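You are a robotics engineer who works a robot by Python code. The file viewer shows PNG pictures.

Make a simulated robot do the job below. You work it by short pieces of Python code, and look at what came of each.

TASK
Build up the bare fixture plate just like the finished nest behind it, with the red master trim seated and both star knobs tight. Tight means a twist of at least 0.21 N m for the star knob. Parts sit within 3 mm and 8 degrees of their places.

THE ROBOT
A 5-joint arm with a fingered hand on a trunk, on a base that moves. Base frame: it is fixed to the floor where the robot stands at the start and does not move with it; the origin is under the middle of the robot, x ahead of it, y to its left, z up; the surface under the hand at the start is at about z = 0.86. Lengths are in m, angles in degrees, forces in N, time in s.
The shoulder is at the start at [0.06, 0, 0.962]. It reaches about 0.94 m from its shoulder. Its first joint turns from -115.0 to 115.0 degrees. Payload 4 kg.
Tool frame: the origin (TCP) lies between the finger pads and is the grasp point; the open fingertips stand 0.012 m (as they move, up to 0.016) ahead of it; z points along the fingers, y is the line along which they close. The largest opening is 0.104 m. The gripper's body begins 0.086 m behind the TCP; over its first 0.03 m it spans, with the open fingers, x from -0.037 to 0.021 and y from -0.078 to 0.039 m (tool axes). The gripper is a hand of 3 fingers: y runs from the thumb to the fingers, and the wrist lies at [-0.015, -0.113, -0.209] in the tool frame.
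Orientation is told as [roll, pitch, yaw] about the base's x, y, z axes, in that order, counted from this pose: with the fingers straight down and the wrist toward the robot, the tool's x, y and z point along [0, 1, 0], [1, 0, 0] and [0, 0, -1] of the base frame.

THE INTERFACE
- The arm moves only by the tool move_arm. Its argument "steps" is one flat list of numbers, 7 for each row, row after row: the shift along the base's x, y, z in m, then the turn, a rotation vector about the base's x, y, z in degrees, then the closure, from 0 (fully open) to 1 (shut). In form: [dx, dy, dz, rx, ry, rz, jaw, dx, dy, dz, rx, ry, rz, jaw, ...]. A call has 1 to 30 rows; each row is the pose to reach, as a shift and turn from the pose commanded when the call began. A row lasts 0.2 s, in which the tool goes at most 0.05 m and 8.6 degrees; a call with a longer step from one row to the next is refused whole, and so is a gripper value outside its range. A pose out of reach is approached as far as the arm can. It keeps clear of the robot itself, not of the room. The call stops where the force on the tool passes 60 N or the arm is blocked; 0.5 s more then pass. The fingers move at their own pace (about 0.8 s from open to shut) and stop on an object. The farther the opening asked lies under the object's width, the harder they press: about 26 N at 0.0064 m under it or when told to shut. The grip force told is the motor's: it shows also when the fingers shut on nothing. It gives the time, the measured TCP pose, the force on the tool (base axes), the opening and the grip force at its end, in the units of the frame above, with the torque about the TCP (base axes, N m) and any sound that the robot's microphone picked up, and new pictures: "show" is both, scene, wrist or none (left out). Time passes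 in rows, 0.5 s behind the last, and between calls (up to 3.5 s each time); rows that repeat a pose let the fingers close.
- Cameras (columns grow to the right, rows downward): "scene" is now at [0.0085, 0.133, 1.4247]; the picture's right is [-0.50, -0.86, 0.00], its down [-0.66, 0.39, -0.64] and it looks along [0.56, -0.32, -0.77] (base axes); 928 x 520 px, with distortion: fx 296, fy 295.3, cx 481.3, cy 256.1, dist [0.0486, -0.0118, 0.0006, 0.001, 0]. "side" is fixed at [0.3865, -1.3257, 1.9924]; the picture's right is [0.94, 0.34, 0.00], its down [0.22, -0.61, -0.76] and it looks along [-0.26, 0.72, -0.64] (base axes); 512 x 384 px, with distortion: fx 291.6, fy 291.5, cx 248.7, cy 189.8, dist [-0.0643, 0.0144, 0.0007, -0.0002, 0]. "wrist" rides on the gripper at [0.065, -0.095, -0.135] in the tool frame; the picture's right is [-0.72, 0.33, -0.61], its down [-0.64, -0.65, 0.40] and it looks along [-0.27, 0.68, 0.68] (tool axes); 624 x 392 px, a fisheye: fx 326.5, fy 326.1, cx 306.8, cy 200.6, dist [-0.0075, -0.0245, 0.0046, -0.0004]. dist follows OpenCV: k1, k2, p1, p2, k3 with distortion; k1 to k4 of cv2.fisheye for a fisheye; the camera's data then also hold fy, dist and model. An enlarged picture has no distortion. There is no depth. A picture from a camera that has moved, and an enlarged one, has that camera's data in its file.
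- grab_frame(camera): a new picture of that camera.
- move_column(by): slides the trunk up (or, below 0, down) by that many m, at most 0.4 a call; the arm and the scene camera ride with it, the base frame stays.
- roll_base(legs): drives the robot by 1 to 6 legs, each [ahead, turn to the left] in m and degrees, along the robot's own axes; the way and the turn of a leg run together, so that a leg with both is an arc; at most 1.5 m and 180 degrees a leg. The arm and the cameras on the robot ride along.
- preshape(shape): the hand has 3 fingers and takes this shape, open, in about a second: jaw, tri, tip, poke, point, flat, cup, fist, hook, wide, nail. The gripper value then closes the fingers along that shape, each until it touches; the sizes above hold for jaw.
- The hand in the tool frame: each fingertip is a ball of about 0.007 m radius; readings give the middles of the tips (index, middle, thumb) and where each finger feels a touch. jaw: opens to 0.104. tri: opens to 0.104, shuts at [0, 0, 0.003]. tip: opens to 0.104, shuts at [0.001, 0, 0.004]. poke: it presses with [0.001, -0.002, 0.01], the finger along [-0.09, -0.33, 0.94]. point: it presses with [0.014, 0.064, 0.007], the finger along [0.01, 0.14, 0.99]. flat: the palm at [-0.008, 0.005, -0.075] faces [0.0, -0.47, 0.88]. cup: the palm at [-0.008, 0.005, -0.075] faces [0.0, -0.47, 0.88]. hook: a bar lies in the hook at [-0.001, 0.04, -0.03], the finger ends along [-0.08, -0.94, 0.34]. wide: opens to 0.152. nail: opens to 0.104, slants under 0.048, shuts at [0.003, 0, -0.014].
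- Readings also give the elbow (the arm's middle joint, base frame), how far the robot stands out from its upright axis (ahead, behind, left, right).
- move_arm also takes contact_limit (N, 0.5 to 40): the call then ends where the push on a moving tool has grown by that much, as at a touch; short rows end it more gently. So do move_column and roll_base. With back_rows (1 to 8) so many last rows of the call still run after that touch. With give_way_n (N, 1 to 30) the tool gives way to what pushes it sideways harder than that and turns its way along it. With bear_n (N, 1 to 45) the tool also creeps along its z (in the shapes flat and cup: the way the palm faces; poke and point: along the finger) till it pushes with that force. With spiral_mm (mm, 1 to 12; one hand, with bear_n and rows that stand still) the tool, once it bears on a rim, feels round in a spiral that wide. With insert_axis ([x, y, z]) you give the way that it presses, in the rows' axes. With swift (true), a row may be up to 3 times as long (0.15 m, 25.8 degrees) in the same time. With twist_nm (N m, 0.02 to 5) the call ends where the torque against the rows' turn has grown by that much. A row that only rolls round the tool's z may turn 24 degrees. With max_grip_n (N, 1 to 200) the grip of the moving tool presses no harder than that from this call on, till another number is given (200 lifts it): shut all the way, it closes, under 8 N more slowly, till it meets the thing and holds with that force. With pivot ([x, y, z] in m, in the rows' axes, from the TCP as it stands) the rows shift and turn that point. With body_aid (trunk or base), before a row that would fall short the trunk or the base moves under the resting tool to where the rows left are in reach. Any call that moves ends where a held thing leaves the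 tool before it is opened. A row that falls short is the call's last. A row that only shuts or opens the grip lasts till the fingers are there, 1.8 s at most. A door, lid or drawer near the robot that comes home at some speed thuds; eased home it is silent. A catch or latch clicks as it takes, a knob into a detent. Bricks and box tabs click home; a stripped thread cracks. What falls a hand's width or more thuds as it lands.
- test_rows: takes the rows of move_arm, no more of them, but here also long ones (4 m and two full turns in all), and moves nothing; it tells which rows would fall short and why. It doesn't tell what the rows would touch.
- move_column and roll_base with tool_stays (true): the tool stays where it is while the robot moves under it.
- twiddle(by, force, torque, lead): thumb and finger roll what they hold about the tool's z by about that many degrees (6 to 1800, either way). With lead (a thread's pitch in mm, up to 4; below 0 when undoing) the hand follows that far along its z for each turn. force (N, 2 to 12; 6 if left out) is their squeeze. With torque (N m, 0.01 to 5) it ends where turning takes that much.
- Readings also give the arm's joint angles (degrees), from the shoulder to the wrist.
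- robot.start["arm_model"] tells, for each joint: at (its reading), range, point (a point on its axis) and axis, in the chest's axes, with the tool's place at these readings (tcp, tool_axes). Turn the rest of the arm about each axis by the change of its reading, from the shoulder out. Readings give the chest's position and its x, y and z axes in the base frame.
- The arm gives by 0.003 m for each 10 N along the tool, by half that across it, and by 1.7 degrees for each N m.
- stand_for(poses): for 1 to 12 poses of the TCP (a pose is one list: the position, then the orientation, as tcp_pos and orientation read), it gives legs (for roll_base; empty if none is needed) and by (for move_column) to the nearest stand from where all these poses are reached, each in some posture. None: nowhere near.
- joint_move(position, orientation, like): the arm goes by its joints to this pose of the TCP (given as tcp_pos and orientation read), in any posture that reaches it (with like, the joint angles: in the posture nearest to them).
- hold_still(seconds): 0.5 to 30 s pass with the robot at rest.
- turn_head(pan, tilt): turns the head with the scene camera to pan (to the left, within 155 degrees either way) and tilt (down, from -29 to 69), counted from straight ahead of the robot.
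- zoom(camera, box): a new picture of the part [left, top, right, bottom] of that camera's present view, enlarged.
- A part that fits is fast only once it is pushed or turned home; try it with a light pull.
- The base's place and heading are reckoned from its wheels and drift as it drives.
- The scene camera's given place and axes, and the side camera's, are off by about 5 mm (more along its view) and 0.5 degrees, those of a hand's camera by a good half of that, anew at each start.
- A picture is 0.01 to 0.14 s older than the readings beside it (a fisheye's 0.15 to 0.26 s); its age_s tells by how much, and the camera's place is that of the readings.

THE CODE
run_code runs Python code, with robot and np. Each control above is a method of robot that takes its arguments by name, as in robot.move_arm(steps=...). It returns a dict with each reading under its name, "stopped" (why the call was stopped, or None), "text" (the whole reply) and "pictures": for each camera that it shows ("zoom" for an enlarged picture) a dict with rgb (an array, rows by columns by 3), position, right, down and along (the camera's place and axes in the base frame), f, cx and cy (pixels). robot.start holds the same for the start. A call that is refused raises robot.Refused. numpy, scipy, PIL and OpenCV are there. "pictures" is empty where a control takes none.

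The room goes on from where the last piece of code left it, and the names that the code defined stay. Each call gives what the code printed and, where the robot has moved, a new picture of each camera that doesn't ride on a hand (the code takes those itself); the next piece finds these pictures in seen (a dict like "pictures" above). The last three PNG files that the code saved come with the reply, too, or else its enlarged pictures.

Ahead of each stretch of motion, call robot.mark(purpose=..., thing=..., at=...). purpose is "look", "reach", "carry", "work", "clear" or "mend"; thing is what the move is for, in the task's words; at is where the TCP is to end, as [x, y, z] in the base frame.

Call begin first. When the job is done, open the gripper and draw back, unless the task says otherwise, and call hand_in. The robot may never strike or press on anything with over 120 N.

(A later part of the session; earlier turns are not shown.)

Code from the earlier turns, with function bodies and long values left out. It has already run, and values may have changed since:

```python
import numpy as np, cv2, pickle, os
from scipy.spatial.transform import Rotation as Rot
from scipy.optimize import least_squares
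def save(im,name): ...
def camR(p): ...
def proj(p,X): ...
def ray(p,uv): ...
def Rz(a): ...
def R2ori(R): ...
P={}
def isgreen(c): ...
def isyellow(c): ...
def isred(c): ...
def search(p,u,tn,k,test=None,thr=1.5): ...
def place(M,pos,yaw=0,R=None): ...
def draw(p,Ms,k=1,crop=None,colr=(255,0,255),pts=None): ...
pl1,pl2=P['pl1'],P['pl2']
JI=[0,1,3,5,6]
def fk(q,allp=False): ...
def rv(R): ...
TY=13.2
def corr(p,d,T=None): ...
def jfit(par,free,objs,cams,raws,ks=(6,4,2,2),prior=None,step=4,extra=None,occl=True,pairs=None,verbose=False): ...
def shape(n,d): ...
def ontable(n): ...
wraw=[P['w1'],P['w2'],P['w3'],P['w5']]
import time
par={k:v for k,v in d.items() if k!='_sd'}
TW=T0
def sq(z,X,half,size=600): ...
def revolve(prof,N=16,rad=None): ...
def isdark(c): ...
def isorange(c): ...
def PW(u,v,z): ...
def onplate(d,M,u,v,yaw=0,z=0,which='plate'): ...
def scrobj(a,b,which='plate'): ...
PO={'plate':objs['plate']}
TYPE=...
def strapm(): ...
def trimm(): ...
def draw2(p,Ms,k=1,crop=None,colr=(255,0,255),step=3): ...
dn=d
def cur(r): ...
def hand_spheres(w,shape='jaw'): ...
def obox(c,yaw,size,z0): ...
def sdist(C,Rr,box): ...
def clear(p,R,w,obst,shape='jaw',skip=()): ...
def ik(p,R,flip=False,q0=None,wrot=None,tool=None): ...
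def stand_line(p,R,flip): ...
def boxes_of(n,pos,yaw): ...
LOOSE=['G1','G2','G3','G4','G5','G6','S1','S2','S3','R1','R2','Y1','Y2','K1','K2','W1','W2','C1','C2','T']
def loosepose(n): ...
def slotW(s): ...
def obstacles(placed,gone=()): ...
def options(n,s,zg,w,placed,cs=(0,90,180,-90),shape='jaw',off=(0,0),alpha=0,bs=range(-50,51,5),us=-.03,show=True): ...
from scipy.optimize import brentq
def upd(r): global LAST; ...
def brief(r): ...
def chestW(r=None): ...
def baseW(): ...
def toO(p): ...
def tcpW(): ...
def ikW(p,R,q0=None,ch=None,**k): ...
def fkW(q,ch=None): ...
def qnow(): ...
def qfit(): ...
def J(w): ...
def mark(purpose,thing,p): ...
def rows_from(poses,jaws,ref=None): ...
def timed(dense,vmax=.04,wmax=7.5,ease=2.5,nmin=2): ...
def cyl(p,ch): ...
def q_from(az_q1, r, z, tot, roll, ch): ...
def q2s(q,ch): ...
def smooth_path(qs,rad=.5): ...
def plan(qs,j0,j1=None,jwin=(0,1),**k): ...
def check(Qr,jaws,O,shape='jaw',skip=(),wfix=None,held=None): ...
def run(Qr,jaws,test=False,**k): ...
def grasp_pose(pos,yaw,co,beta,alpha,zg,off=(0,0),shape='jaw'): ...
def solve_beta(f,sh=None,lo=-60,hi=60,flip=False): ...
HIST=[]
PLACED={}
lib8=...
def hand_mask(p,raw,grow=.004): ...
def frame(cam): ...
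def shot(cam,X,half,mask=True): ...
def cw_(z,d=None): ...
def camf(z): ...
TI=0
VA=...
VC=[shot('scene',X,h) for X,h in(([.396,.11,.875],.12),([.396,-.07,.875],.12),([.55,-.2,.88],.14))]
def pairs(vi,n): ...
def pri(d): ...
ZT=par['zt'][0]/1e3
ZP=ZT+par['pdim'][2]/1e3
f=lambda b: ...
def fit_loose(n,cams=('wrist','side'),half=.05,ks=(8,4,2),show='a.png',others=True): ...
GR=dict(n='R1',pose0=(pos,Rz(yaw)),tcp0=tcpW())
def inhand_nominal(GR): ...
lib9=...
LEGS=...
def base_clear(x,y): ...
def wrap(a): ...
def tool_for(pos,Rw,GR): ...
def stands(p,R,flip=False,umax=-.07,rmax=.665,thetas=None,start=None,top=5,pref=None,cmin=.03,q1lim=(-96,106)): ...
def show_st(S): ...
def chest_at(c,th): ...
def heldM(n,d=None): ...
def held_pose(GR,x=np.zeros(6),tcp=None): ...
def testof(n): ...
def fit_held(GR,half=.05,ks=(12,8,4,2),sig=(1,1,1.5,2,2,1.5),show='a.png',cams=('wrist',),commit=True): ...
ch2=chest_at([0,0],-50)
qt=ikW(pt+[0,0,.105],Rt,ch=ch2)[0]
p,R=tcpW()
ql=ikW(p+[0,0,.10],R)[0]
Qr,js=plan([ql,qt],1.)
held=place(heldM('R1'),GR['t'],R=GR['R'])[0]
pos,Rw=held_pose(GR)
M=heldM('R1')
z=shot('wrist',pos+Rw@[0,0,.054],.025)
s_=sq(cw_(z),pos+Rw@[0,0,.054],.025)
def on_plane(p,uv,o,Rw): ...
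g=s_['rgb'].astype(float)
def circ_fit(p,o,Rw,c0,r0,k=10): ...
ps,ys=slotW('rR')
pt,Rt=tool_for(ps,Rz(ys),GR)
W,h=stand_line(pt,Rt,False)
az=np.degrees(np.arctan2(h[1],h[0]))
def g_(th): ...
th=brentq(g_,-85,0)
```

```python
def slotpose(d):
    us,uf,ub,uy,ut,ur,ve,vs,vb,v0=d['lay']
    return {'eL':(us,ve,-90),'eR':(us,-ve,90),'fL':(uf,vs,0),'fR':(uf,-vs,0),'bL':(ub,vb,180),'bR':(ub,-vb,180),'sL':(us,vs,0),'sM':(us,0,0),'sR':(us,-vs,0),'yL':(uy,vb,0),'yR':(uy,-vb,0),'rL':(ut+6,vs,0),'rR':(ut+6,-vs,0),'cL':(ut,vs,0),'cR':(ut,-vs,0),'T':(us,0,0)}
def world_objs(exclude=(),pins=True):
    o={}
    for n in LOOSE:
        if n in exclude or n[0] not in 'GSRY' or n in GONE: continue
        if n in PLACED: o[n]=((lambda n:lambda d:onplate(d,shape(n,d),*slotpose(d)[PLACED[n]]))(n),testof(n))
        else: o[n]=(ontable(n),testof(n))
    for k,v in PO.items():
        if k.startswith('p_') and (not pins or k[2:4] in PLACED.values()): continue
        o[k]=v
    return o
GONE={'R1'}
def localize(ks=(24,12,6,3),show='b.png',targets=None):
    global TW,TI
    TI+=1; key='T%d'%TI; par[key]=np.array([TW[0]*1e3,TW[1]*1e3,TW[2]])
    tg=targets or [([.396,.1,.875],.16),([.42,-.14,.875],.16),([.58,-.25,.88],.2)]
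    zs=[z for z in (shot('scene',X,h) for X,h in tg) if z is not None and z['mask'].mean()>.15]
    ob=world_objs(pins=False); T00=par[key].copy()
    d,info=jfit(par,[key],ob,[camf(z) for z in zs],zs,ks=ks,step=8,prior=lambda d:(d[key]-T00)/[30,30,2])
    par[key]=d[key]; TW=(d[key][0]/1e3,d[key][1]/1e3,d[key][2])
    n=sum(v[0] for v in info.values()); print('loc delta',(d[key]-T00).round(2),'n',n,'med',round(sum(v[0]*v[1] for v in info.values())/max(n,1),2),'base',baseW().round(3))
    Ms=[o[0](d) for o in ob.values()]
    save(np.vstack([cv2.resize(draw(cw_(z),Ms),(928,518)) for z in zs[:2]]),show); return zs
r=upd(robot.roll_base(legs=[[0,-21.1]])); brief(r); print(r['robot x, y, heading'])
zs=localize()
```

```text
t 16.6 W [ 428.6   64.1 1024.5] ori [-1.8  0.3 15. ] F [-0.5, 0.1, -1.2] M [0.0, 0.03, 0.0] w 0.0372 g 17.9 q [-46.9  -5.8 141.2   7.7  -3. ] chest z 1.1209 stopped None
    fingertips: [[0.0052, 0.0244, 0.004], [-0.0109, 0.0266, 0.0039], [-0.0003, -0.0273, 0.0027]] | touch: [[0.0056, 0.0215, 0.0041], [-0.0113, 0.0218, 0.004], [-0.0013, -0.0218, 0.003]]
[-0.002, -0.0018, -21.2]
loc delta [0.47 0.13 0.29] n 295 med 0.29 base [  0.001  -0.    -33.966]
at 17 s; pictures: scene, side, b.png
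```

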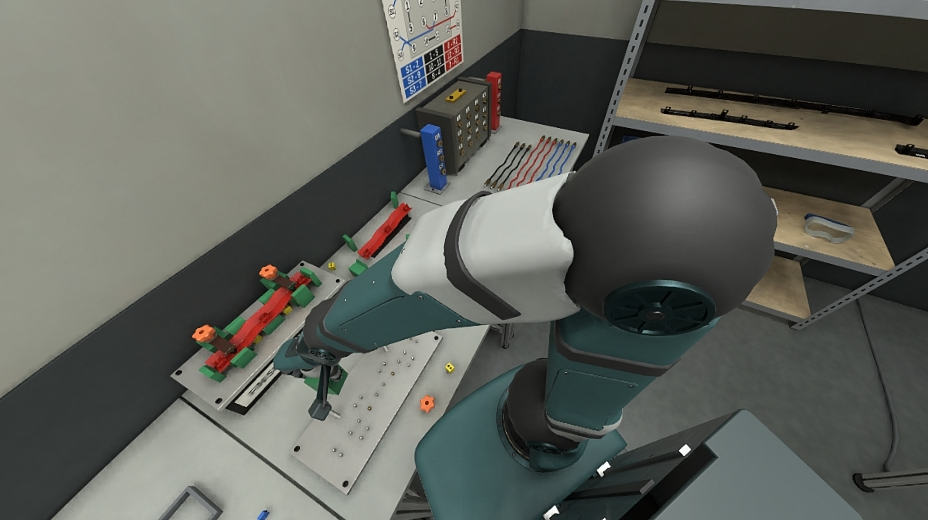

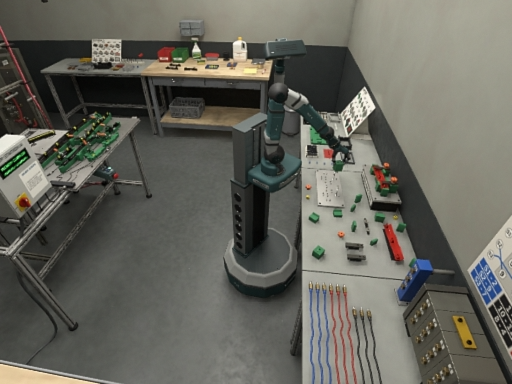

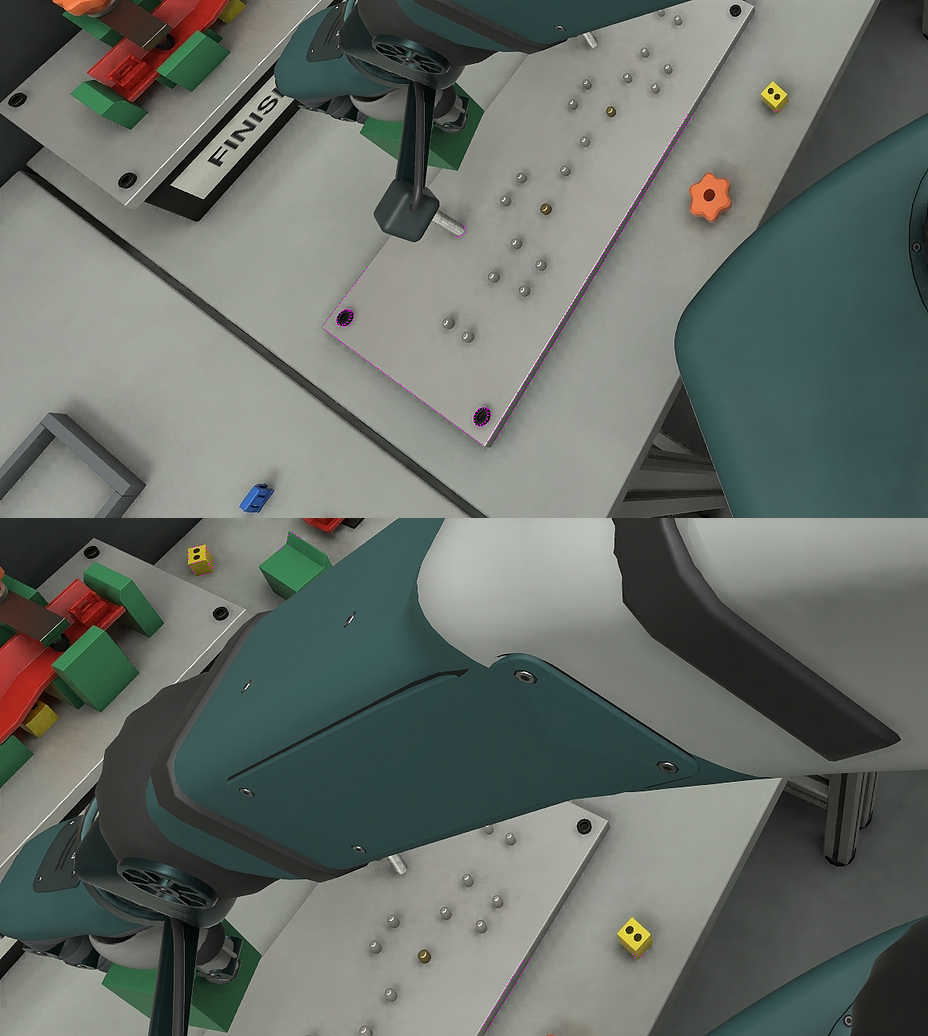

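```python
lib8=lib8.replace('np.full(12,.058)','np.full(12,.047)'); exec(lib8)
_wo=world_objs
def world_objs(exclude=(),pins=True):
    o=_wo(exclude,pins)
    o['nest']=(ontable('nest'),None)
    for s in TYPE:
        if s[0]!='y': o['n'+s]=((lambda s:lambda d:onplate(d,shape(TYPE[s],d),*(np.array(slotpose(d)[s])+dn['o'+s]+([.3,0,0] if s[0]=='r' else 0)),which='nest'))(s),isgreen)
    o['nT']=(lambda d:onplate(d,trimm(),-13,0,0,26,'nest'),'occ')
    for a_ in(1,-1):
        for b_ in(1,-1): o['nscr%d%d'%(a_,b_)]=(scrobj(a_,b_,'nest'),isdark)
    for s,h in(('L',38),('R',54)):
        o['nc'+s]=((lambda s,h:lambda d:onplate(d,strapm(),*slotpose(d)['c'+s],h,'nest'))(s,h),'occ')
        o['nk'+s]=((lambda s,h:lambda d:onplate(d,revolve([(.017,0),(.017,.022)],12),*slotpose(d)['c'+s],h+12,'nest'))(s,h),'occ')
    return o
def measure(GR,slot,half=.045,ks=(10,5,3,2),extra_w=(),sig=(.5,.5,.8,.7,.7,.5),show='a.png',side=True,scene=False,hs=(3,3,2,.15,.15,.5)):
    n=GR['n']; tcp=tcpW(); pos,Rw=held_pose(GR); M=heldM(n); X=pos+Rw@M[0].mean(0); ps,ys=slotW(slot)
    p0=np.array([*ps[:2],ZP])
    zs=[shot('wrist',X,half),shot('wrist',p0,.06)]
    cam=cw_(zs[0]); f0=corr(frame('wrist'),par['cw'],TW); m0=hand_mask(f0,{**f0,'cam':'wrist'})
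    cand=[PW(u,v,0) for u,v in((-62,158),(62,158),(-62,-158),(62,-158),(-20,125),(-20,-125),(-25,75),(-25,-75),(-10,0),(40,80),(40,-80))]+list(extra_w)
    for c in cand:
        u=proj(f0,c)[0]
        if 15<u[0]<600 and 15<u[1]<380 and (c-f0['position'])@f0['along']>.05 and m0[int(u[1]),int(u[0])] and np.linalg.norm(c-p0)>.045: zs.append(shot('wrist',c,.04))
    if side: zs+=[shot('side',X,.1),shot('side',PW(0,0,0),.17)]
    if scene: zs+=[shot('scene',X,.1)]
    zs=[z for z in zs if z is not None]
    def hp(d):
        Rh=Rot.from_rotvec(d['hh'][3:],degrees=True).as_matrix(); return tcp[0]+d['hh'][:3]/1e3,Rh@tcp[1],Rh
    def held(d):
        p,R,_=hp(d); a,b=held_pose(GR,d['x'],(p,R)); return a,b
    def cf(z):
        q0=cw_(z)
        def f(d):
            q=dict(q0)
            if z['cam']=='wrist':
                p,R,Rh=hp(d); q['position']=p+Rh@(q0['position']-tcp[0])
                for k in('right','down','along'): q[k]=Rh@q0[k]
            else:
                o=d['s'+z['cam']]; q['position']=q0['position']+(o[0]*q0['right']+o[1]*q0['down'])/1e3
            return q
        return f
    ob={k:v for k,v in world_objs().items() if k[0]!='n'}
    ob['held']=(lambda d:place(M,held(d)[0],R=held(d)[1]),testof(n))
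    cams=[cf(z) for z in zs]
    d={**par,'x':np.zeros(6),'hh':np.zeros(6),'sside':np.zeros(2),'sscene':np.zeros(2)}
    pr=lambda d:np.r_[d['x']/np.array(sig),d['hh']/np.array(hs),d['sside'],d['sscene']/2]*2
    for z in zs: z['ks']=1 if z['cam']=='wrist' else .6
    d,info=jfit(d,['x','hh','sside','sscene'],ob,cams,zs,ks=ks,prior=pr,step=5)
    a,b=held(d); e=(a-ps)*1e3; rot=rv(b@Rz(ys).T)
    st={}
    for (vi,nm),(k,m) in info.items():
        s=st.setdefault((zs[vi]['cam'],nm=='held'),[0,0]); s[0]+=k; s[1]+=k*m
    print('x',d['x'].round(2),'hh',d['hh'].round(2),'side',d['sside'].round(2),{k:(v[0],round(v[1]/v[0],2)) for k,v in st.items()})
    print('OFFSET from seat mm',e.round(2),'rot',rot.round(2))
    Ms=[o[0](d) for o in ob.values()]; mid=(X+p0)/2
    ims=[draw2(sq(cams[0](d),X,half),Ms),draw2(sq(cams[1](d),p0,.06),Ms)]
    if side:
        i=[j for j,z in enumerate(zs) if z['cam']=='side'][0]; ims.append(draw2(sq(cams[i](d),X,.07),Ms))
    save(np.hstack(ims),show)
    Ro=Rot.from_rotvec(d['x'][3:],degrees=True).as_matrix(); GR['t']=Ro@GR['t']+d['x'][:3]/1e3; GR['R']=Ro@GR['R']
    p,R,Rh=hp(d); return dict(tcp=(p,R),read=tcp,obj=(a,b),e=e,rot=rot,zs=zs,d=d)
ps,ys=slotW('rR'); pt,Rt=tool_for(ps,Rz(ys),GR)
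q,e,rr=ikW(pt+[0,0,.086],Rt,tool=GR['t'],wrot=np.diag([1,1,.5])); print(q,e,rr)
Qr,js=plan([q],1.); held=place(heldM('R1'),GR['t'],R=GR['R'])[0]; check(Qr,js,obstacles({},('R1',)),wfix=.044,held=held)
r=run(Qr,js)
t=time.time(); m=measure(GR,'rR'); print(time.time()-t)
```

```text
[-29.2226  -4.4652 143.9419   3.521   -4.1443] 1.956960410643438e-08 [-0.021   0.0017 -0.0522]
rows 6 min clearance (np.float64(15.1), 'held-studR', 3)  q end [-29.2  -4.5 143.9   3.5  -4.1]
t 18.6 W [ 432.4  -51.5 1008.3] ori [-2.6 -0.1 -1.3] F [0.2, -0.3, -0.2] M [0.02, -0.02, -0.04] w 0.0369 g 18.1 q [-29.1  -5.  144.1   3.5  -4.3] chest z 1.1209 stopped None
    fingertips: [[0.0052, 0.0244, 0.004], [-0.0093, 0.0264, 0.0042], [-0.0003, -0.0273, 0.0027]] | touch: [[0.0056, 0.0215, 0.0036], [-0.0117, 0.0215, 0.004], [0.0014, -0.0219, 0.0027]] | joints allow a turn about the tool's z of: [0.0, 0.0]
x [ 0.31 -0.3  -0.93  0.19 -0.6   0.12] hh [ 1.27 -1.31 -0.13 -0.04  0.12  0.02] side [0.14 0.05] {('wrist', False): (2076, 0.64), ('wrist', True): (372, 0.11), ('side', False): (883, 0.27), ('side', True): (85, 0.17)}
OFFSET from seat mm [ 0.74 -0.23 88.07] rot [-0.77  0.16 -0.03]
34.266467809677124
at 19 s; pictures: scene, side, a.png
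```

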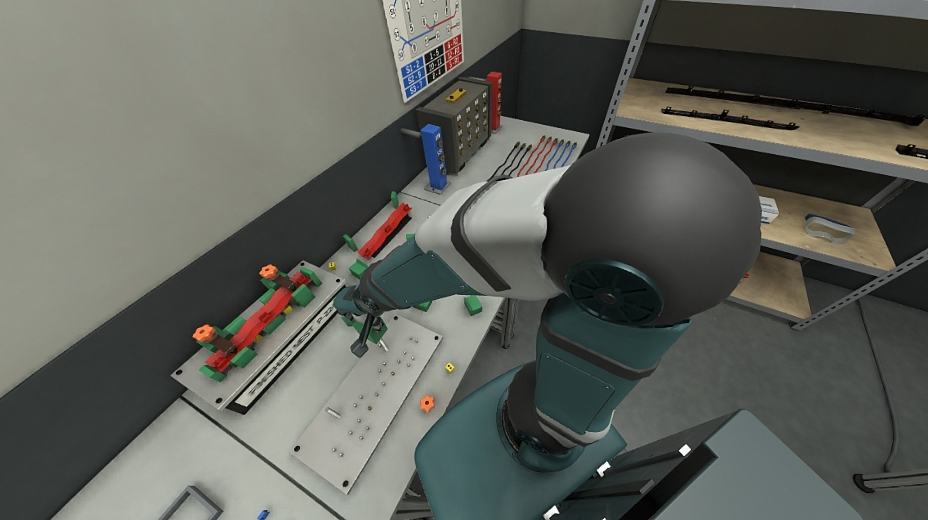

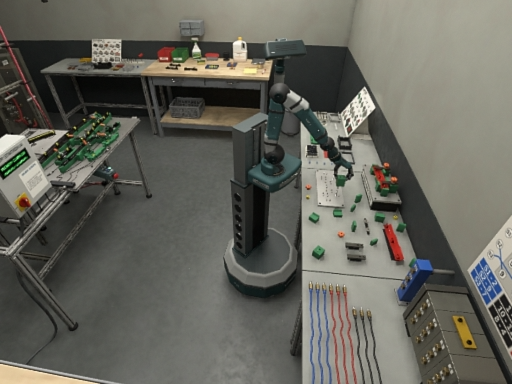

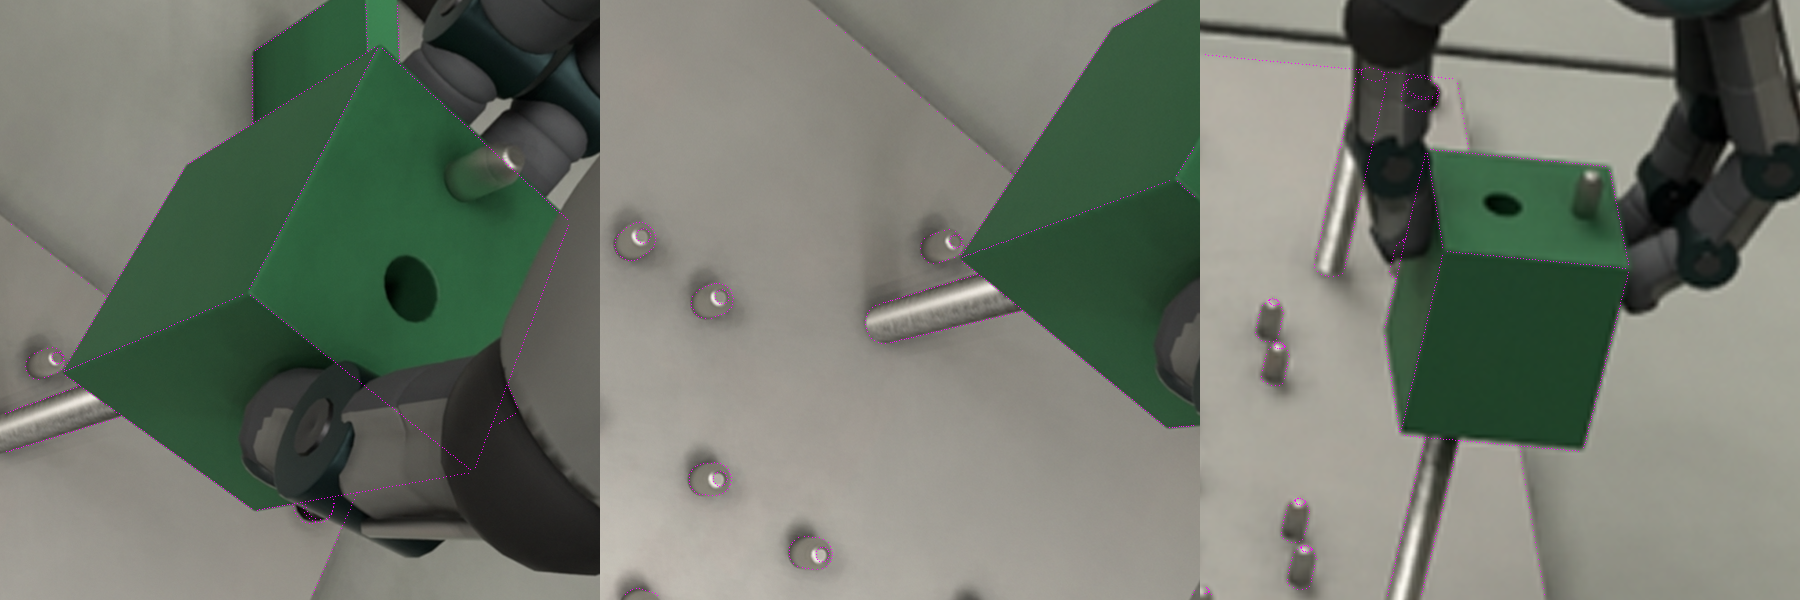

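```python
par['ptop']=np.array([12.])
def onplate(d,M,u,v,yaw=0,z=0,which='plate'):
    top=d['zt'][0]+(d['ptop'][0] if which=='plate' else d['nz'][0]+d['ptop'][0]-d['pdim'][2])
    return place(M,np.array([d[which][0],d[which][1],top+z])/1e3+Rz(d[which][2])@np.array([u,v,0])/1e3,d[which][2]+yaw)
def PW(u,v,z): return np.array([*par['plate'][:2],0])/1e3+Rz(par['plate'][2])@np.array([u,v,0])/1e3+[0,0,ZT+par['ptop'][0]/1e3+z/1e3]
zsW=[z for z in m['zs'][1:] if z['cam']=='wrist']; zsS=[z for z in m['zs'] if z['cam']=='side'][1:]
zsC=[shot('scene',PW(0,85,0),.1),shot('scene',PW(0,-85,0),.1)]
raws=zsW+zsS+zsC+[pl1,pl2,P['pls']]+VC[:2]
hk='h%d'%len(HIST); key='T%d'%TI
pp_=dict(par); pp_[hk]=np.r_[m['d']['hh'][:3],0,0,0]; pp_['lay']=par['lay']+np.r_[[.4]*6,0,0,0,0]
ob=dict(PO); Hm=place(heldM('R1'),m['obj'][0],R=m['obj'][1]); ob['held']=(lambda d:Hm,'occ')
for z in raws: z['ks']=1
free=['lay','pin','bp','scr','stud','pdim','ptop',hk,key,'plate']
t=time.time()
d,info=jfit(pp_,free,ob,[camf(z) for z in raws],raws,ks=(4,3,2),step=6,prior=lambda d:np.r_[(d['pin']-par['pin']),(d['bp']-par['bp']),d[hk]/[3,3,3,.3,.3,.3],(d[key]-par[key])/[2,2,.2],(d['stud']-[4,62,78])])
print(time.time()-t)
for k in free: print(k,d[k].round(2),d['_sd'][k].round(2))
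st={}
for (vi,nm),(k,mm) in info.items():
    s=st.setdefault((vi,raws[vi]['cam']),[0,0]); s[0]+=k; s[1]+=k*mm
print({k:(v[0],round(v[1]/v[0],2)) for k,v in st.items()})
Ms=[o[0](d) for o in ob.values()]
save(np.hstack([draw2(sq(cw_(zsW[0],d),PW(10,-60,0),.035,800),Ms),draw2(sq(cw_(zsC[0],d),PW(-15,70,0),.04,800),Ms)]),'a.png')
```

```text
25.77858328819275
lay [-14.74 -40.35  12.27 -18.75  31.31  50.26 128.09  80.05  40.02   0.01] [0.02 0.02 0.02 0.02 0.02 0.03 0.02 0.01 0.01 0.01]
pin [ 3.04 10.2   1.05  7.52] [0.01 0.03 0.   0.04]
bp [3.51 7.86 2.35 5.6 ] [0.01 0.06 0.01 0.13]
scr [ 62.98 158.11   4.99   4.  ] [0.02 0.02 0.01 0.05]
stud [ 3.97 62.23 78.  ] [0.01 0.05 0.5 ]
pdim [149.22 339.29  11.04] [0.02 0.03 0.03]
ptop [11.49] [0.04]
h7 [ 2.05 -2.   -0.21  0.08  0.21 -0.02] [0.07 0.04 0.03 0.01 0.02 0.01]
T1 [  1.08   0.03 -12.59] [0.01 0.05 0.01]
plate [396.36  28.43  -0.44] [0.02 0.01 0.  ]
{(0, 'wrist'): (407, 0.24), (1, 'wrist'): (281, 0.26), (2, 'wrist'): (222, 0.17), (3, 'wrist'): (237, 0.24), (4, 'wrist'): (317, 0.25), (5, 'wrist'): (282, 0.29), (6, 'wrist'): (278, 0.24), (7, 'side'): (410, 0.91), (8, 'scene'): (687, 0.18), (9, 'scene'): (551, 0.2), (10, 'scene'): (721, 0.24), (11, 'scene'): (755, 0.17), (12, 'side'): (554, 0.96), (13, 'scene'): (925, 0.17), (14, 'scene'): (740, 0.18)}
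at 19 s; pictures: a.png
```

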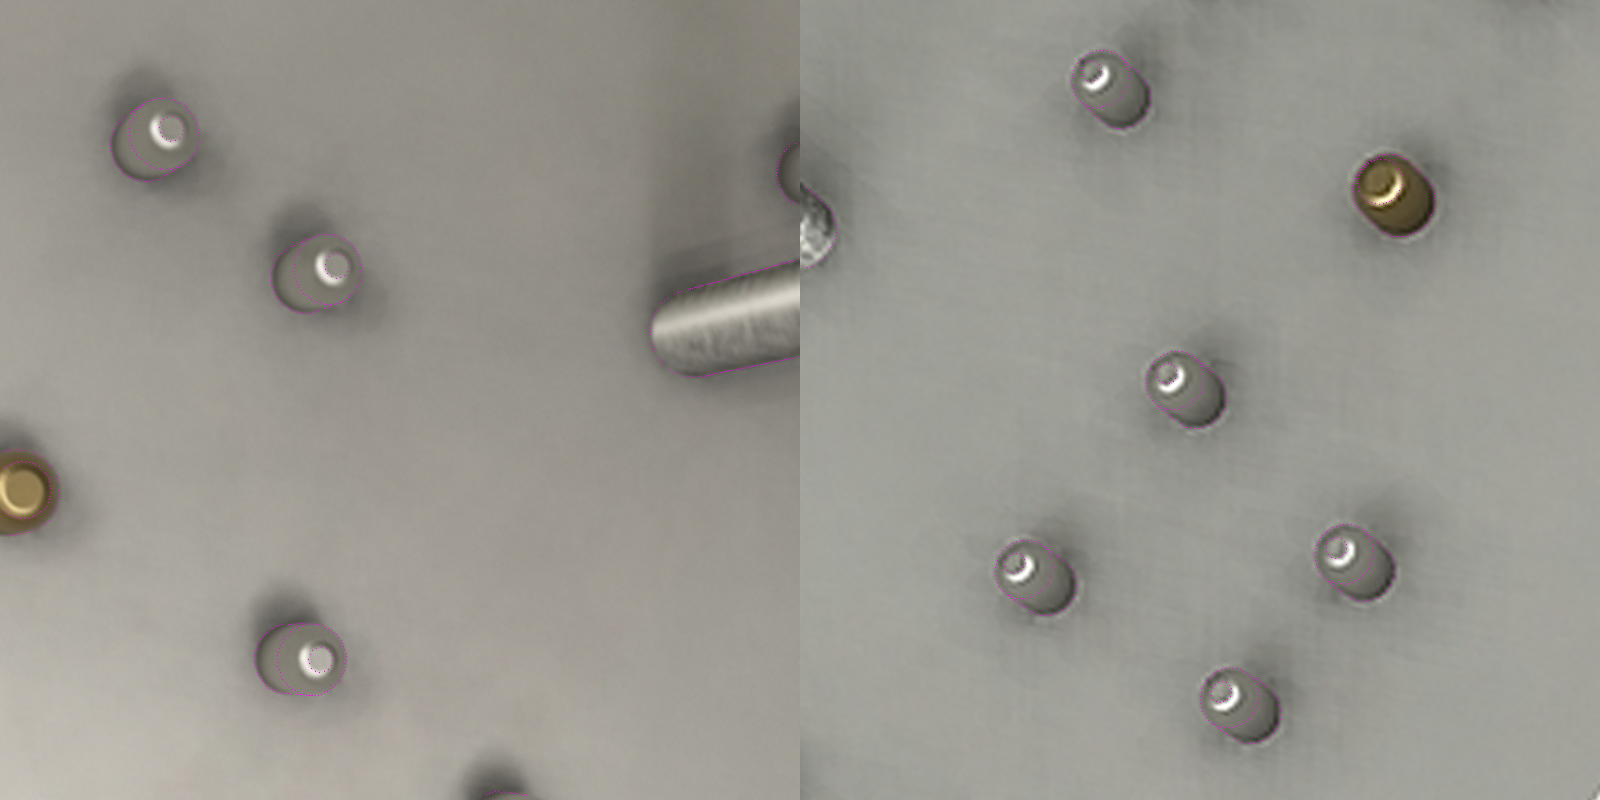

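```python
par['T0']=np.array([0,0,-TY])
pp_=dict(par); pp_[hk]=np.r_[m['d']['hh'][:3],0,0,0]
for k in['lay','pin','bp','scr','stud','pdim','ptop']: pp_[k]=d[k]
d,info=jfit(pp_,free+['cd'],ob,[camf(z) for z in raws],raws,ks=(4,3,2),step=6,prior=lambda d:np.r_[(d['pin']-pp_['pin']),(d['bp']-pp_['bp']),d[hk]/[3,3,3,.3,.3,.3],(d[key]-par[key])/[2,2,.2],(d['stud']-[4,62,78]),(d['cd']-par['cd'])/[.2,.2,.2,.01,.01,.01]])
for k in free+['cd']: print(k,d[k].round(2),(d[k]-par.get(k,0)).round(2))
st={}
for (vi,nm),(k,mm) in info.items():
    s=st.setdefault((vi,raws[vi]['cam']),[0,0]); s[0]+=k; s[1]+=k*mm
print({k:(v[0],round(v[1]/v[0],2)) for k,v in st.items()})
for k in['lay','pin','bp','scr','stud','pdim','ptop','plate',key]: par[k]=d[k]
TW=(par[key][0]/1e3,par[key][1]/1e3,par[key][2]); ZP=ZT+par['ptop'][0]/1e3
m=measure(GR,'rR',hs=(3,3,2,.3,.3,.5),ks=(6,3,2))
```

```text
lay [-14.91 -40.5   12.07 -18.94  31.1   50.02 127.95  79.96  39.97   0.02] [-0.36 -0.37 -0.36 -0.43 -0.28 -0.32 -0.08 -0.07 -0.03 -0.01]
pin [ 3.04 10.14  1.06  7.48] [ 0.08 -0.53 -0.26 -0.36]
bp [3.48 7.85 2.35 5.73] [ 0.03 -0.05 -0.08 -0.18]
scr [ 62.95 158.04   5.03   3.51] [ 0.08  0.04  0.09 -0.91]
stud [ 3.97 62.13 78.  ] [-0.02 -0.16 -0.2 ]
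pdim [149.04 339.21  11.36] [ 0.04  0.12 -0.1 ]
ptop [12.15] [0.15]
h7 [ 1.84 -1.86  0.1   0.07  0.21 -0.03] [ 1.84 -1.86  0.1   0.07  0.21 -0.03]
T1 [  0.58  -0.13 -12.87] [ 0.11 -0.26  0.04]
plate [395.86  26.39  -0.72] [ 0.04  0.03 -0.01]
cd [ 0.11  2.08 -4.42  0.16 -0.11  0.07] [-0.01 -0.03  0.    0.   -0.   -0.  ]
{(0, 'wrist'): (410, 0.21), (1, 'wrist'): (282, 0.25), (2, 'wrist'): (222, 0.17), (3, 'wrist'): (238, 0.25), (4, 'wrist'): (302, 0.24), (5, 'wrist'): (279, 0.33), (6, 'wrist'): (281, 0.19), (7, 'side'): (423, 0.22), (8, 'scene'): (690, 0.14), (9, 'scene'): (557, 0.15), (10, 'scene'): (743, 0.26), (11, 'scene'): (774, 0.17), (12, 'side'): (572, 0.21), (13, 'scene'): (927, 0.15), (14, 'scene'): (743, 0.15)}
x [ 0.04 -0.08 -0.14 -0.02 -0.02  0.01] hh [-1.5  -0.98  0.03  0.27 -0.72  0.04] side [-0.01 -0.12] {('wrist', False): (1805, 0.7), ('wrist', True): (376, 0.11), ('side', False): (926, 0.2), ('side', True): (50, 0.23)}
OFFSET from seat mm [-0.98  0.32 87.67] rot [-0.48 -0.71  0.03]
at 19 s; pictures: a.png
```

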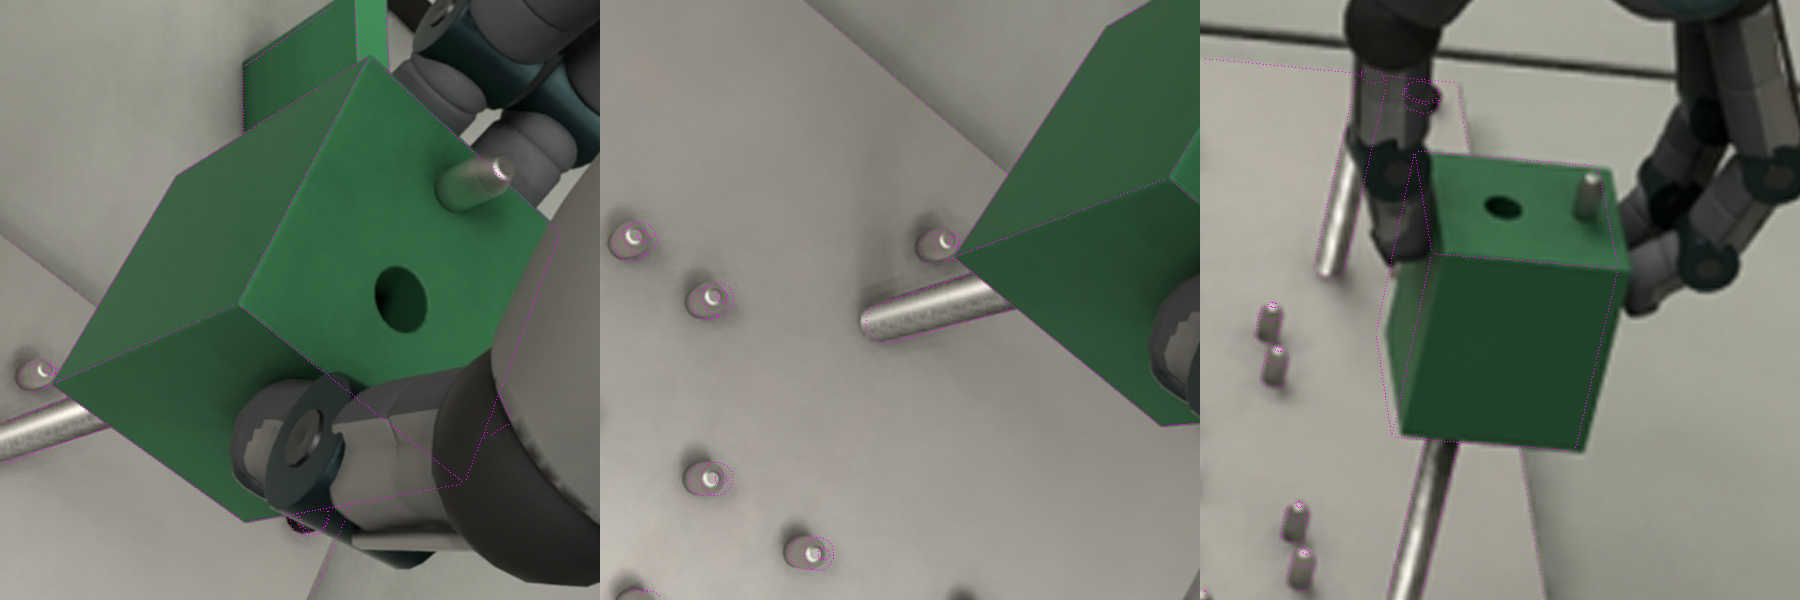

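```python
def measure(GR,slot,half=.045,extra_w=(),sig=(.5,.5,.8,.7,.7,.5),show='a.png',side=True,scene=False,hs=(3,3,2,.25,.25,.4),hh0=None,reuse=None,M=None,extra_ob=None):
    n=GR['n']; tcp=tcpW(); pos,Rw=held_pose(GR); M=heldM(n) if M is None else M; X=pos+Rw@M[0].mean(0); ps,ys=slotW(slot)
    p0=np.array([*ps[:2],ZP if slot[0] not in 'cwk' else ps[2]])
    if reuse is None:
        zs=[shot('wrist',X,half),shot('wrist',p0,.06)]
        f0=corr(frame('wrist'),par['cw'],TW); m0=hand_mask(f0,{**f0,'cam':'wrist'})
        cand=[PW(u,v,0) for u,v in((-62,158),(62,158),(-62,-158),(62,-158),(-20,125),(-20,-125),(-25,75),(-25,-75),(-10,0),(40,80),(40,-80))]+list(extra_w)
        for c in cand:
            u=proj(f0,c)[0]
            if 15<u[0]<600 and 15<u[1]<380 and (c-f0['position'])@f0['along']>.05 and m0[int(u[1]),int(u[0])] and np.linalg.norm(c-p0)>.045: zs.append(shot('wrist',c,.045))
        if side: zs+=[shot('side',X,.1),shot('side',PW(0,0,0),.17)]
        if scene: zs+=[shot('scene',X,.1)]
        zs=[z for z in zs if z is not None]
    else: zs=reuse
    def hp(d):
        Rh=Rot.from_rotvec(d['hh'][3:],degrees=True).as_matrix(); return tcp[0]+d['hh'][:3]/1e3,Rh@tcp[1],Rh
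    def held(d):
        p,R,_=hp(d); a,b=held_pose(GR,d['x'],(p,R)); return a,b
    def cf(z):
        q0=cw_(z)
        def f(d):
            q=dict(q0)
            if z['cam']=='wrist':
                p,R,Rh=hp(d); q['position']=p+Rh@(q0['position']-tcp[0])
                for k in('right','down','along'): q[k]=Rh@q0[k]
            else:
                o=d['s'+z['cam']]; q['position']=q0['position']+(o[0]*q0['right']+o[1]*q0['down'])/1e3
            return q
        return f
    ob={k:v for k,v in world_objs().items() if k[0]!='n' or k=='nest' or k.startswith('nscr')}
    if extra_ob: ob.update(extra_ob)
    ob={k:((lambda m:lambda d:m)(v[0](par)),v[1]) for k,v in ob.items()}
    ob['held']=(lambda d:place(M,held(d)[0],R=held(d)[1]),testof(n))
    cams=[cf(z) for z in zs]
    d={**par,'x':np.zeros(6),'hh':np.zeros(6) if hh0 is None else np.array(hh0,float),'sside':np.zeros(2),'sscene':np.zeros(2)}
    for z in zs: z['ks']=min(1.,z['f']/np.linalg.norm(cw_(z)['position']-(X if z is zs[0] else p0))/5000+.15) if z['cam']=='wrist' else .35
    pr=lambda d:np.r_[d['x']/np.array(sig),d['hh']/np.array(hs),d['sside'],d['sscene']/2]*2
    pr1=lambda d:np.r_[d['x']/np.array(sig)*3,d['hh']/np.array([5,5,1,.03,.03,.3]),d['sside']*5,d['sscene']]*2
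    d,info=jfit(d,['x','hh','sside','sscene'],{k:v for k,v in ob.items() if not k.startswith('p_') or k[2]=='y'},cams,zs,ks=(26,14,8),prior=pr1,step=10); d.pop('_sd',None)
    for z in zs: z['ks']=1 if z['cam']=='wrist' else .8
    d,info=jfit(d,['x','hh','sside','sscene'],ob,cams,zs,ks=(5,3,2),prior=pr,step=6)
    a,b=held(d); e=(a-ps)*1e3; rot=rv(b@Rz(ys).T)
    st={}
    for (vi,nm),(k,m) in info.items():
        s=st.setdefault((zs[vi]['cam'],nm=='held'),[0,0]); s[0]+=k; s[1]+=k*m
    print('x',d['x'].round(2),'hh',d['hh'].round(2),'side',d['sside'].round(2),{k:(v[0],round(v[1]/v[0],2)) for k,v in st.items()})
    print('OFFSET from seat mm',e.round(2),'rot',rot.round(2))
    Ms=[o[0](d) for o in ob.values()]
    ims=[draw2(sq(cams[0](d),X,half),Ms),draw2(sq(cams[1](d),p0,.06),Ms)]
    if side:
        i=[j for j,z in enumerate(zs) if z['cam']=='side'][0]; ims.append(draw2(sq(cams[i](d),X,.07),Ms))
    save(np.hstack(ims),show)
    Ro=Rot.from_rotvec(d['x'][3:],degrees=True).as_matrix(); GR['t']=Ro@GR['t']+d['x'][:3]/1e3; GR['R']=Ro@GR['R']
    p,R,Rh=hp(d); return dict(tcp=(p,R),read=tcp,obj=(a,b),e=e,rot=rot,zs=zs,d=d)
t=time.time(); m=measure(GR,'rR'); print(time.time()-t)
```

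```text
x [ 0.1  -0.2  -0.37 -0.05 -0.03  0.06] hh [ 1.28 -1.71 -0.25  0.04  0.21 -0.03] side [-0.09 -0.11] {('wrist', False): (2790, 0.27), ('wrist', True): (336, 0.09), ('side', False): (1008, 0.28), ('side', True): (66, 0.17)}
OFFSET from seat mm [ 0.88 -0.5  87.76] rot [-0.74  0.17 -0.09]
19.46705985069275
at 19 s; pictures: a.png
```

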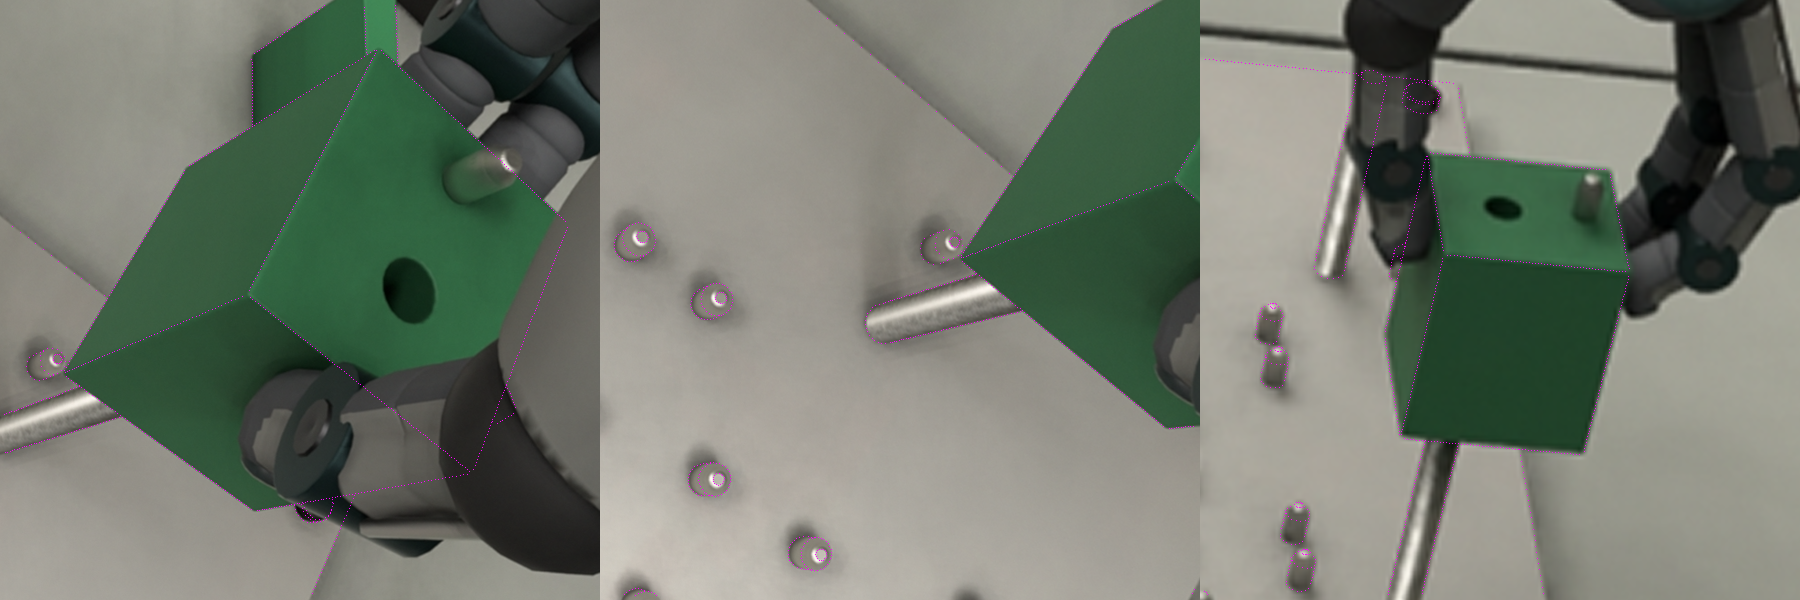

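```python
def seat_q(m,slot,h,wz=.5,dxy=(0,0),dyaw=0):
    ps,ys=slotW(slot); p,R=tool_for(ps+[dxy[0]/1e3,dxy[1]/1e3,h/1e3],Rz(ys+dyaw),GR)
    dR=m['read'][1]@m['tcp'][1].T; p=p+m['read'][0]-m['tcp'][0]; R=dR@R
    return ikW(p,R,q0=qnow(),tool=GR['t'],wrot=np.diag([1,1,wz]))
def lower(m,slot,hs,jaw=1.,wz=.5,dxy=(0,0),**k):
    o=[seat_q(m,slot,h,wz,dxy) for h in hs]; print('residual rot',o[-1][2].round(2),'q',o[-1][0].round(1))
    r=run(np.array([x[0] for x in o]),np.full(len(hs),jaw),**k); now(m,slot); return r
def now(m,slot):
    p,R=tcpW(); dR=m['read'][1]@m['tcp'][1].T
    a,b=held_pose(GR,tcp=(p-m['read'][0]+m['tcp'][0],dR.T@R)); ps,ys=slotW(slot)
    print('by readings: offset',((a-ps)*1e3).round(2),'rot',rv(b@Rz(ys).T).round(2)); return (a-ps)*1e3
r=lower(m,'rR',[84,80,76,72,64,54,44,34,24,16,11,7,3,0,-2.5],contact_limit=9)
```

```text
residual rot [-0.24  0.02 -0.6 ] q [-29.3  11.8 147.3 -16.5  -3.5]
t 23.1 W [431.4 -53.5 920.3] ori [-2.2  0.  -1.9] F [-3.2, -3.2, 5.7] M [-0.03, 0.04, -0.04] w 0.0363 g 17.8 q [-29.1  11.6 146.9 -15.5  -3.7] chest z 1.1215 stopped None
    fingertips: [[0.0052, 0.0244, 0.004], [-0.011, 0.0256, 0.0039], [0.001, -0.0282, 0.0032]] | touch: [[0.0063, 0.0209, 0.0037], [-0.0103, 0.0215, 0.0035], [0.0009, -0.0232, 0.0033]] | joints allow a turn about the tool's z of: [0.0, 0.0]
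by readings: offset [-0.31 -2.27 -0.24] rot [-0.34  0.27 -0.69]
at 23 s; pictures: scene, side
```

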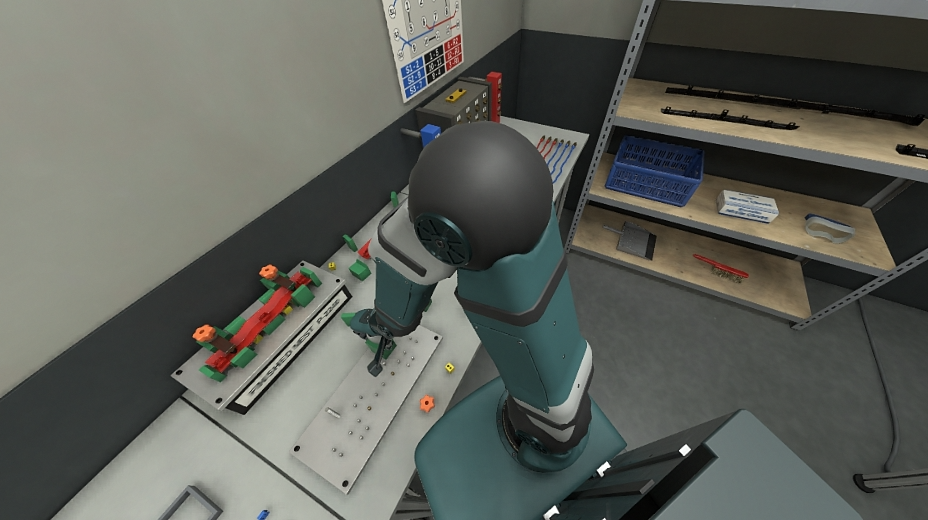

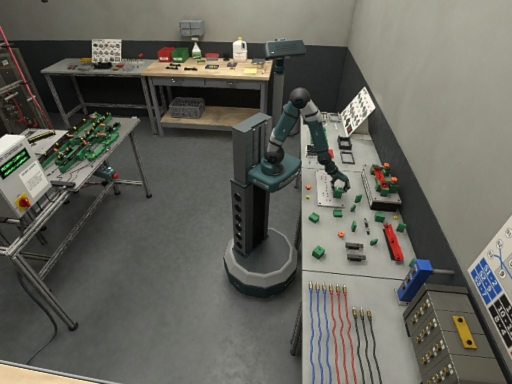

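```python
m2=measure(GR,'rR',hh0=m['d']['hh'])
print(r['text'])
```

```text
x [ 1.97  1.46 -0.1   0.14  0.22  1.02] hh [ 0.51 -1.28 -0.19  0.03  0.19 -0.06] side [-0.02 -0.15] {('wrist', False): (1953, 0.3), ('wrist', True): (392, 0.16), ('side', False): (942, 0.22), ('side', True): (61, 0.07)}
OFFSET from seat mm [ 0.38  0.28 -0.16] rot [-0.11  0.35 -1.75]
time_s: 23.1
tcp_pos: [0.4319, 0.0439, 0.9203]
orientation: [-2.2, 0.0, 11.0]
wrist_force: [-3.2, -3.2, 5.7]
ft_torque: [-0.03, 0.04, -0.04]
gripper_width: 0.0363
grasp_force: 17.8
shape: jaw
fingertips: [[0.0052, 0.0244, 0.004], [-0.011, 0.0256, 0.0039], [0.001, -0.0282, 0.0032]]
touch: [[0.0063, 0.0209, 0.0037], [-0.0103, 0.0215, 0.0035], [0.0009, -0.0232, 0.0033]]
joint angles: [-29.1, 11.6, 0.0, 146.9, 0.0, -15.5, -3.7]
elbow: [0.1598, -0.0033, 1.445]
joints allow a turn about the tool's z of: [0.0, 0.0]
trunk travel left (down, up): [-0.633, 0.357]
robot x, y, heading: [-0.002, -0.0018, -21.1]
stands out: [0.45, 0.286, 0.326, 0.326]
chest position: [-0.0006, 0.0, 1.1215]
chest axes: [[0.9335, -0.3585, 0.0005], [0.3585, 0.9335, 0.0004], [-0.0007, -0.0002, 1.0]]
head pan, tilt: [-30.2, 50.1]
at 23 s; pictures: a.png
```

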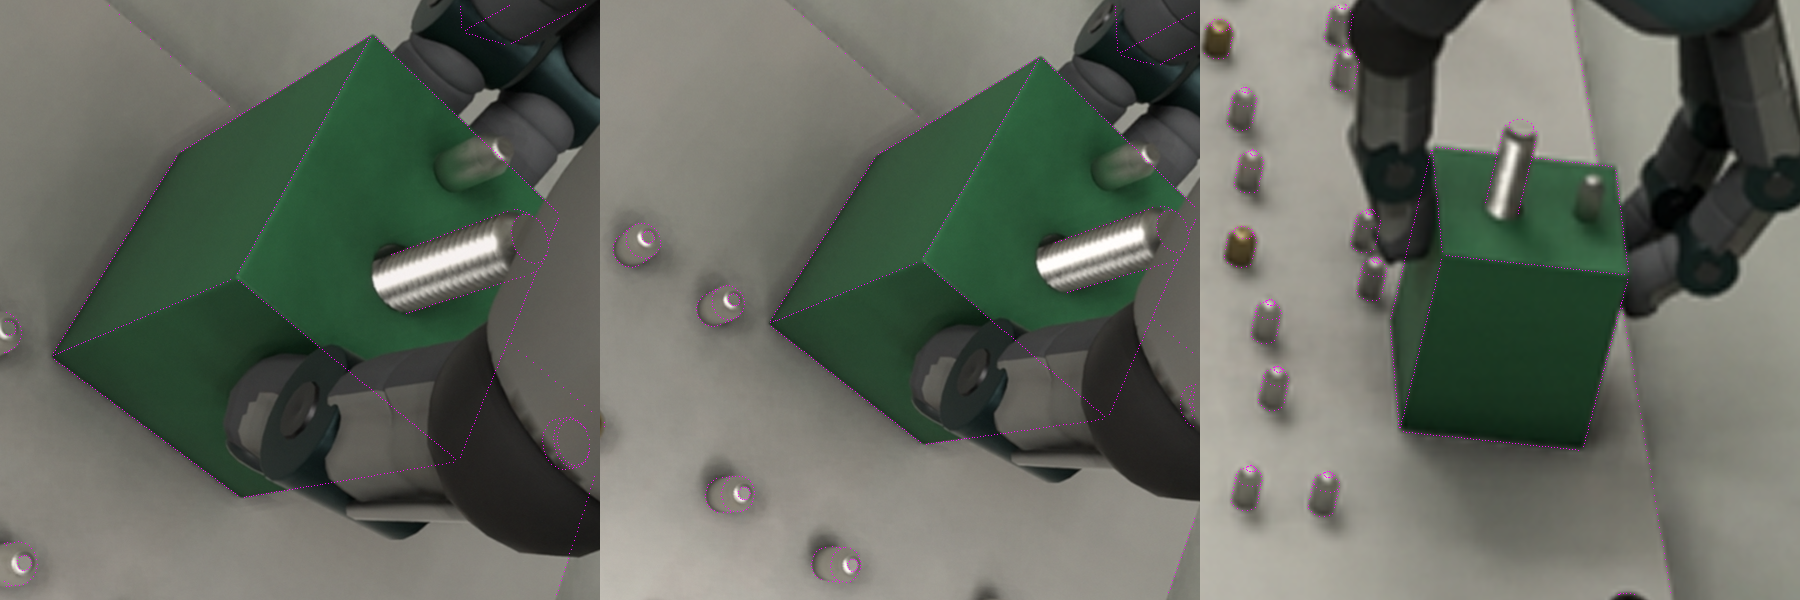

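```python
def camtool(z,r):
    p,R=cur(r); Rc=camR(z); return (R.T@(z['position']-p)*1e3).round(2),Rc@R
c0,Rc0=camtool(wraw[0],robot.start); print(c0)
for z in [VA[0],zs[0] if zs[0]['cam']=='wrist' else VA[0],m['zs'][0],m2['zs'][0]]:
    r_=HIST[z['h']-1]; c,Rc=camtool(z,r_); print(z['h'],c,rv(Rc.T@Rc0).round(2))
    q=np.array(r_['joint angles'])[JI]; p,R=fk(q); A=np.array(r_['chest axes']).T
    print('   fk-tcp',((A@p+r_['chest position']-r_['tcp_pos'])*1e3).round(2),' cam in fk tool',((A@R).T@(z['position']-A@p-r_['chest position'])*1e3).round(2))
for h in HIST: print(h['chest position'],h['robot x, y, heading'],np.degrees(np.arctan2(h['chest axes'][0][1],h['chest axes'][0][0])).round(2))
print([ (z['h'],z['position']) for z in VC[:1]+zsC[:1]], frame('scene')['position'])
```

```text
[  64.79  -94.88 -134.99]
2 [  64.53  -92.43 -134.2 ] [ 0.22  0.08 -0.04]
   fk-tcp [ 0.43 -1.19  0.1 ]  cam in fk tool [  65.12  -93.66 -133.97]
2 [  64.53  -92.43 -134.2 ] [ 0.22  0.08 -0.04]
   fk-tcp [ 0.43 -1.19  0.1 ]  cam in fk tool [  65.12  -93.66 -133.97]
7 [  63.64  -96.12 -134.99] [-0.08  0.   -0.02]
   fk-tcp [ 0.46 -2.    1.22]  cam in fk tool [  65.58  -95.77 -134.25]
8 [  65.1   -93.52 -135.  ] [ 0.13  0.03 -0.12]
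   fk-tcp [0.36 1.08 0.37]  cam in fk tool [  64.15  -94.05 -134.6 ]
[0.0003, -0.0005, 1.1209] [-0.0012, 0.0013, 0.0] 0.0
[0.0003, -0.0005, 1.1209] [-0.0012, 0.0013, 0.0] 0.0
[0.0002, -0.0005, 1.1209] [-0.0012, 0.0013, 0.0] 0.0
[0.0002, -0.0005, 1.1209] [-0.0012, 0.0013, 0.0] 0.0
[0.0003, -0.0003, 1.1209] [-0.0012, 0.0013, 0.0] 0.0
[0.0002, -0.0002, 1.1209] [-0.002, -0.0018, -21.2] -21.06
[0.0003, -0.0004, 1.1209] [-0.002, -0.0018, -21.1] -21.0
[-0.0006, 0.0, 1.1215] [-0.002, -0.0018, -21.1] -21.01
[(2, array([0.0085, 0.1331, 1.5828])), (7, array([0.0558, 0.1214, 1.5828]))] [0.0547 0.1209 1.5829]
at 23 s; pictures: none, as the robot has not moved
```

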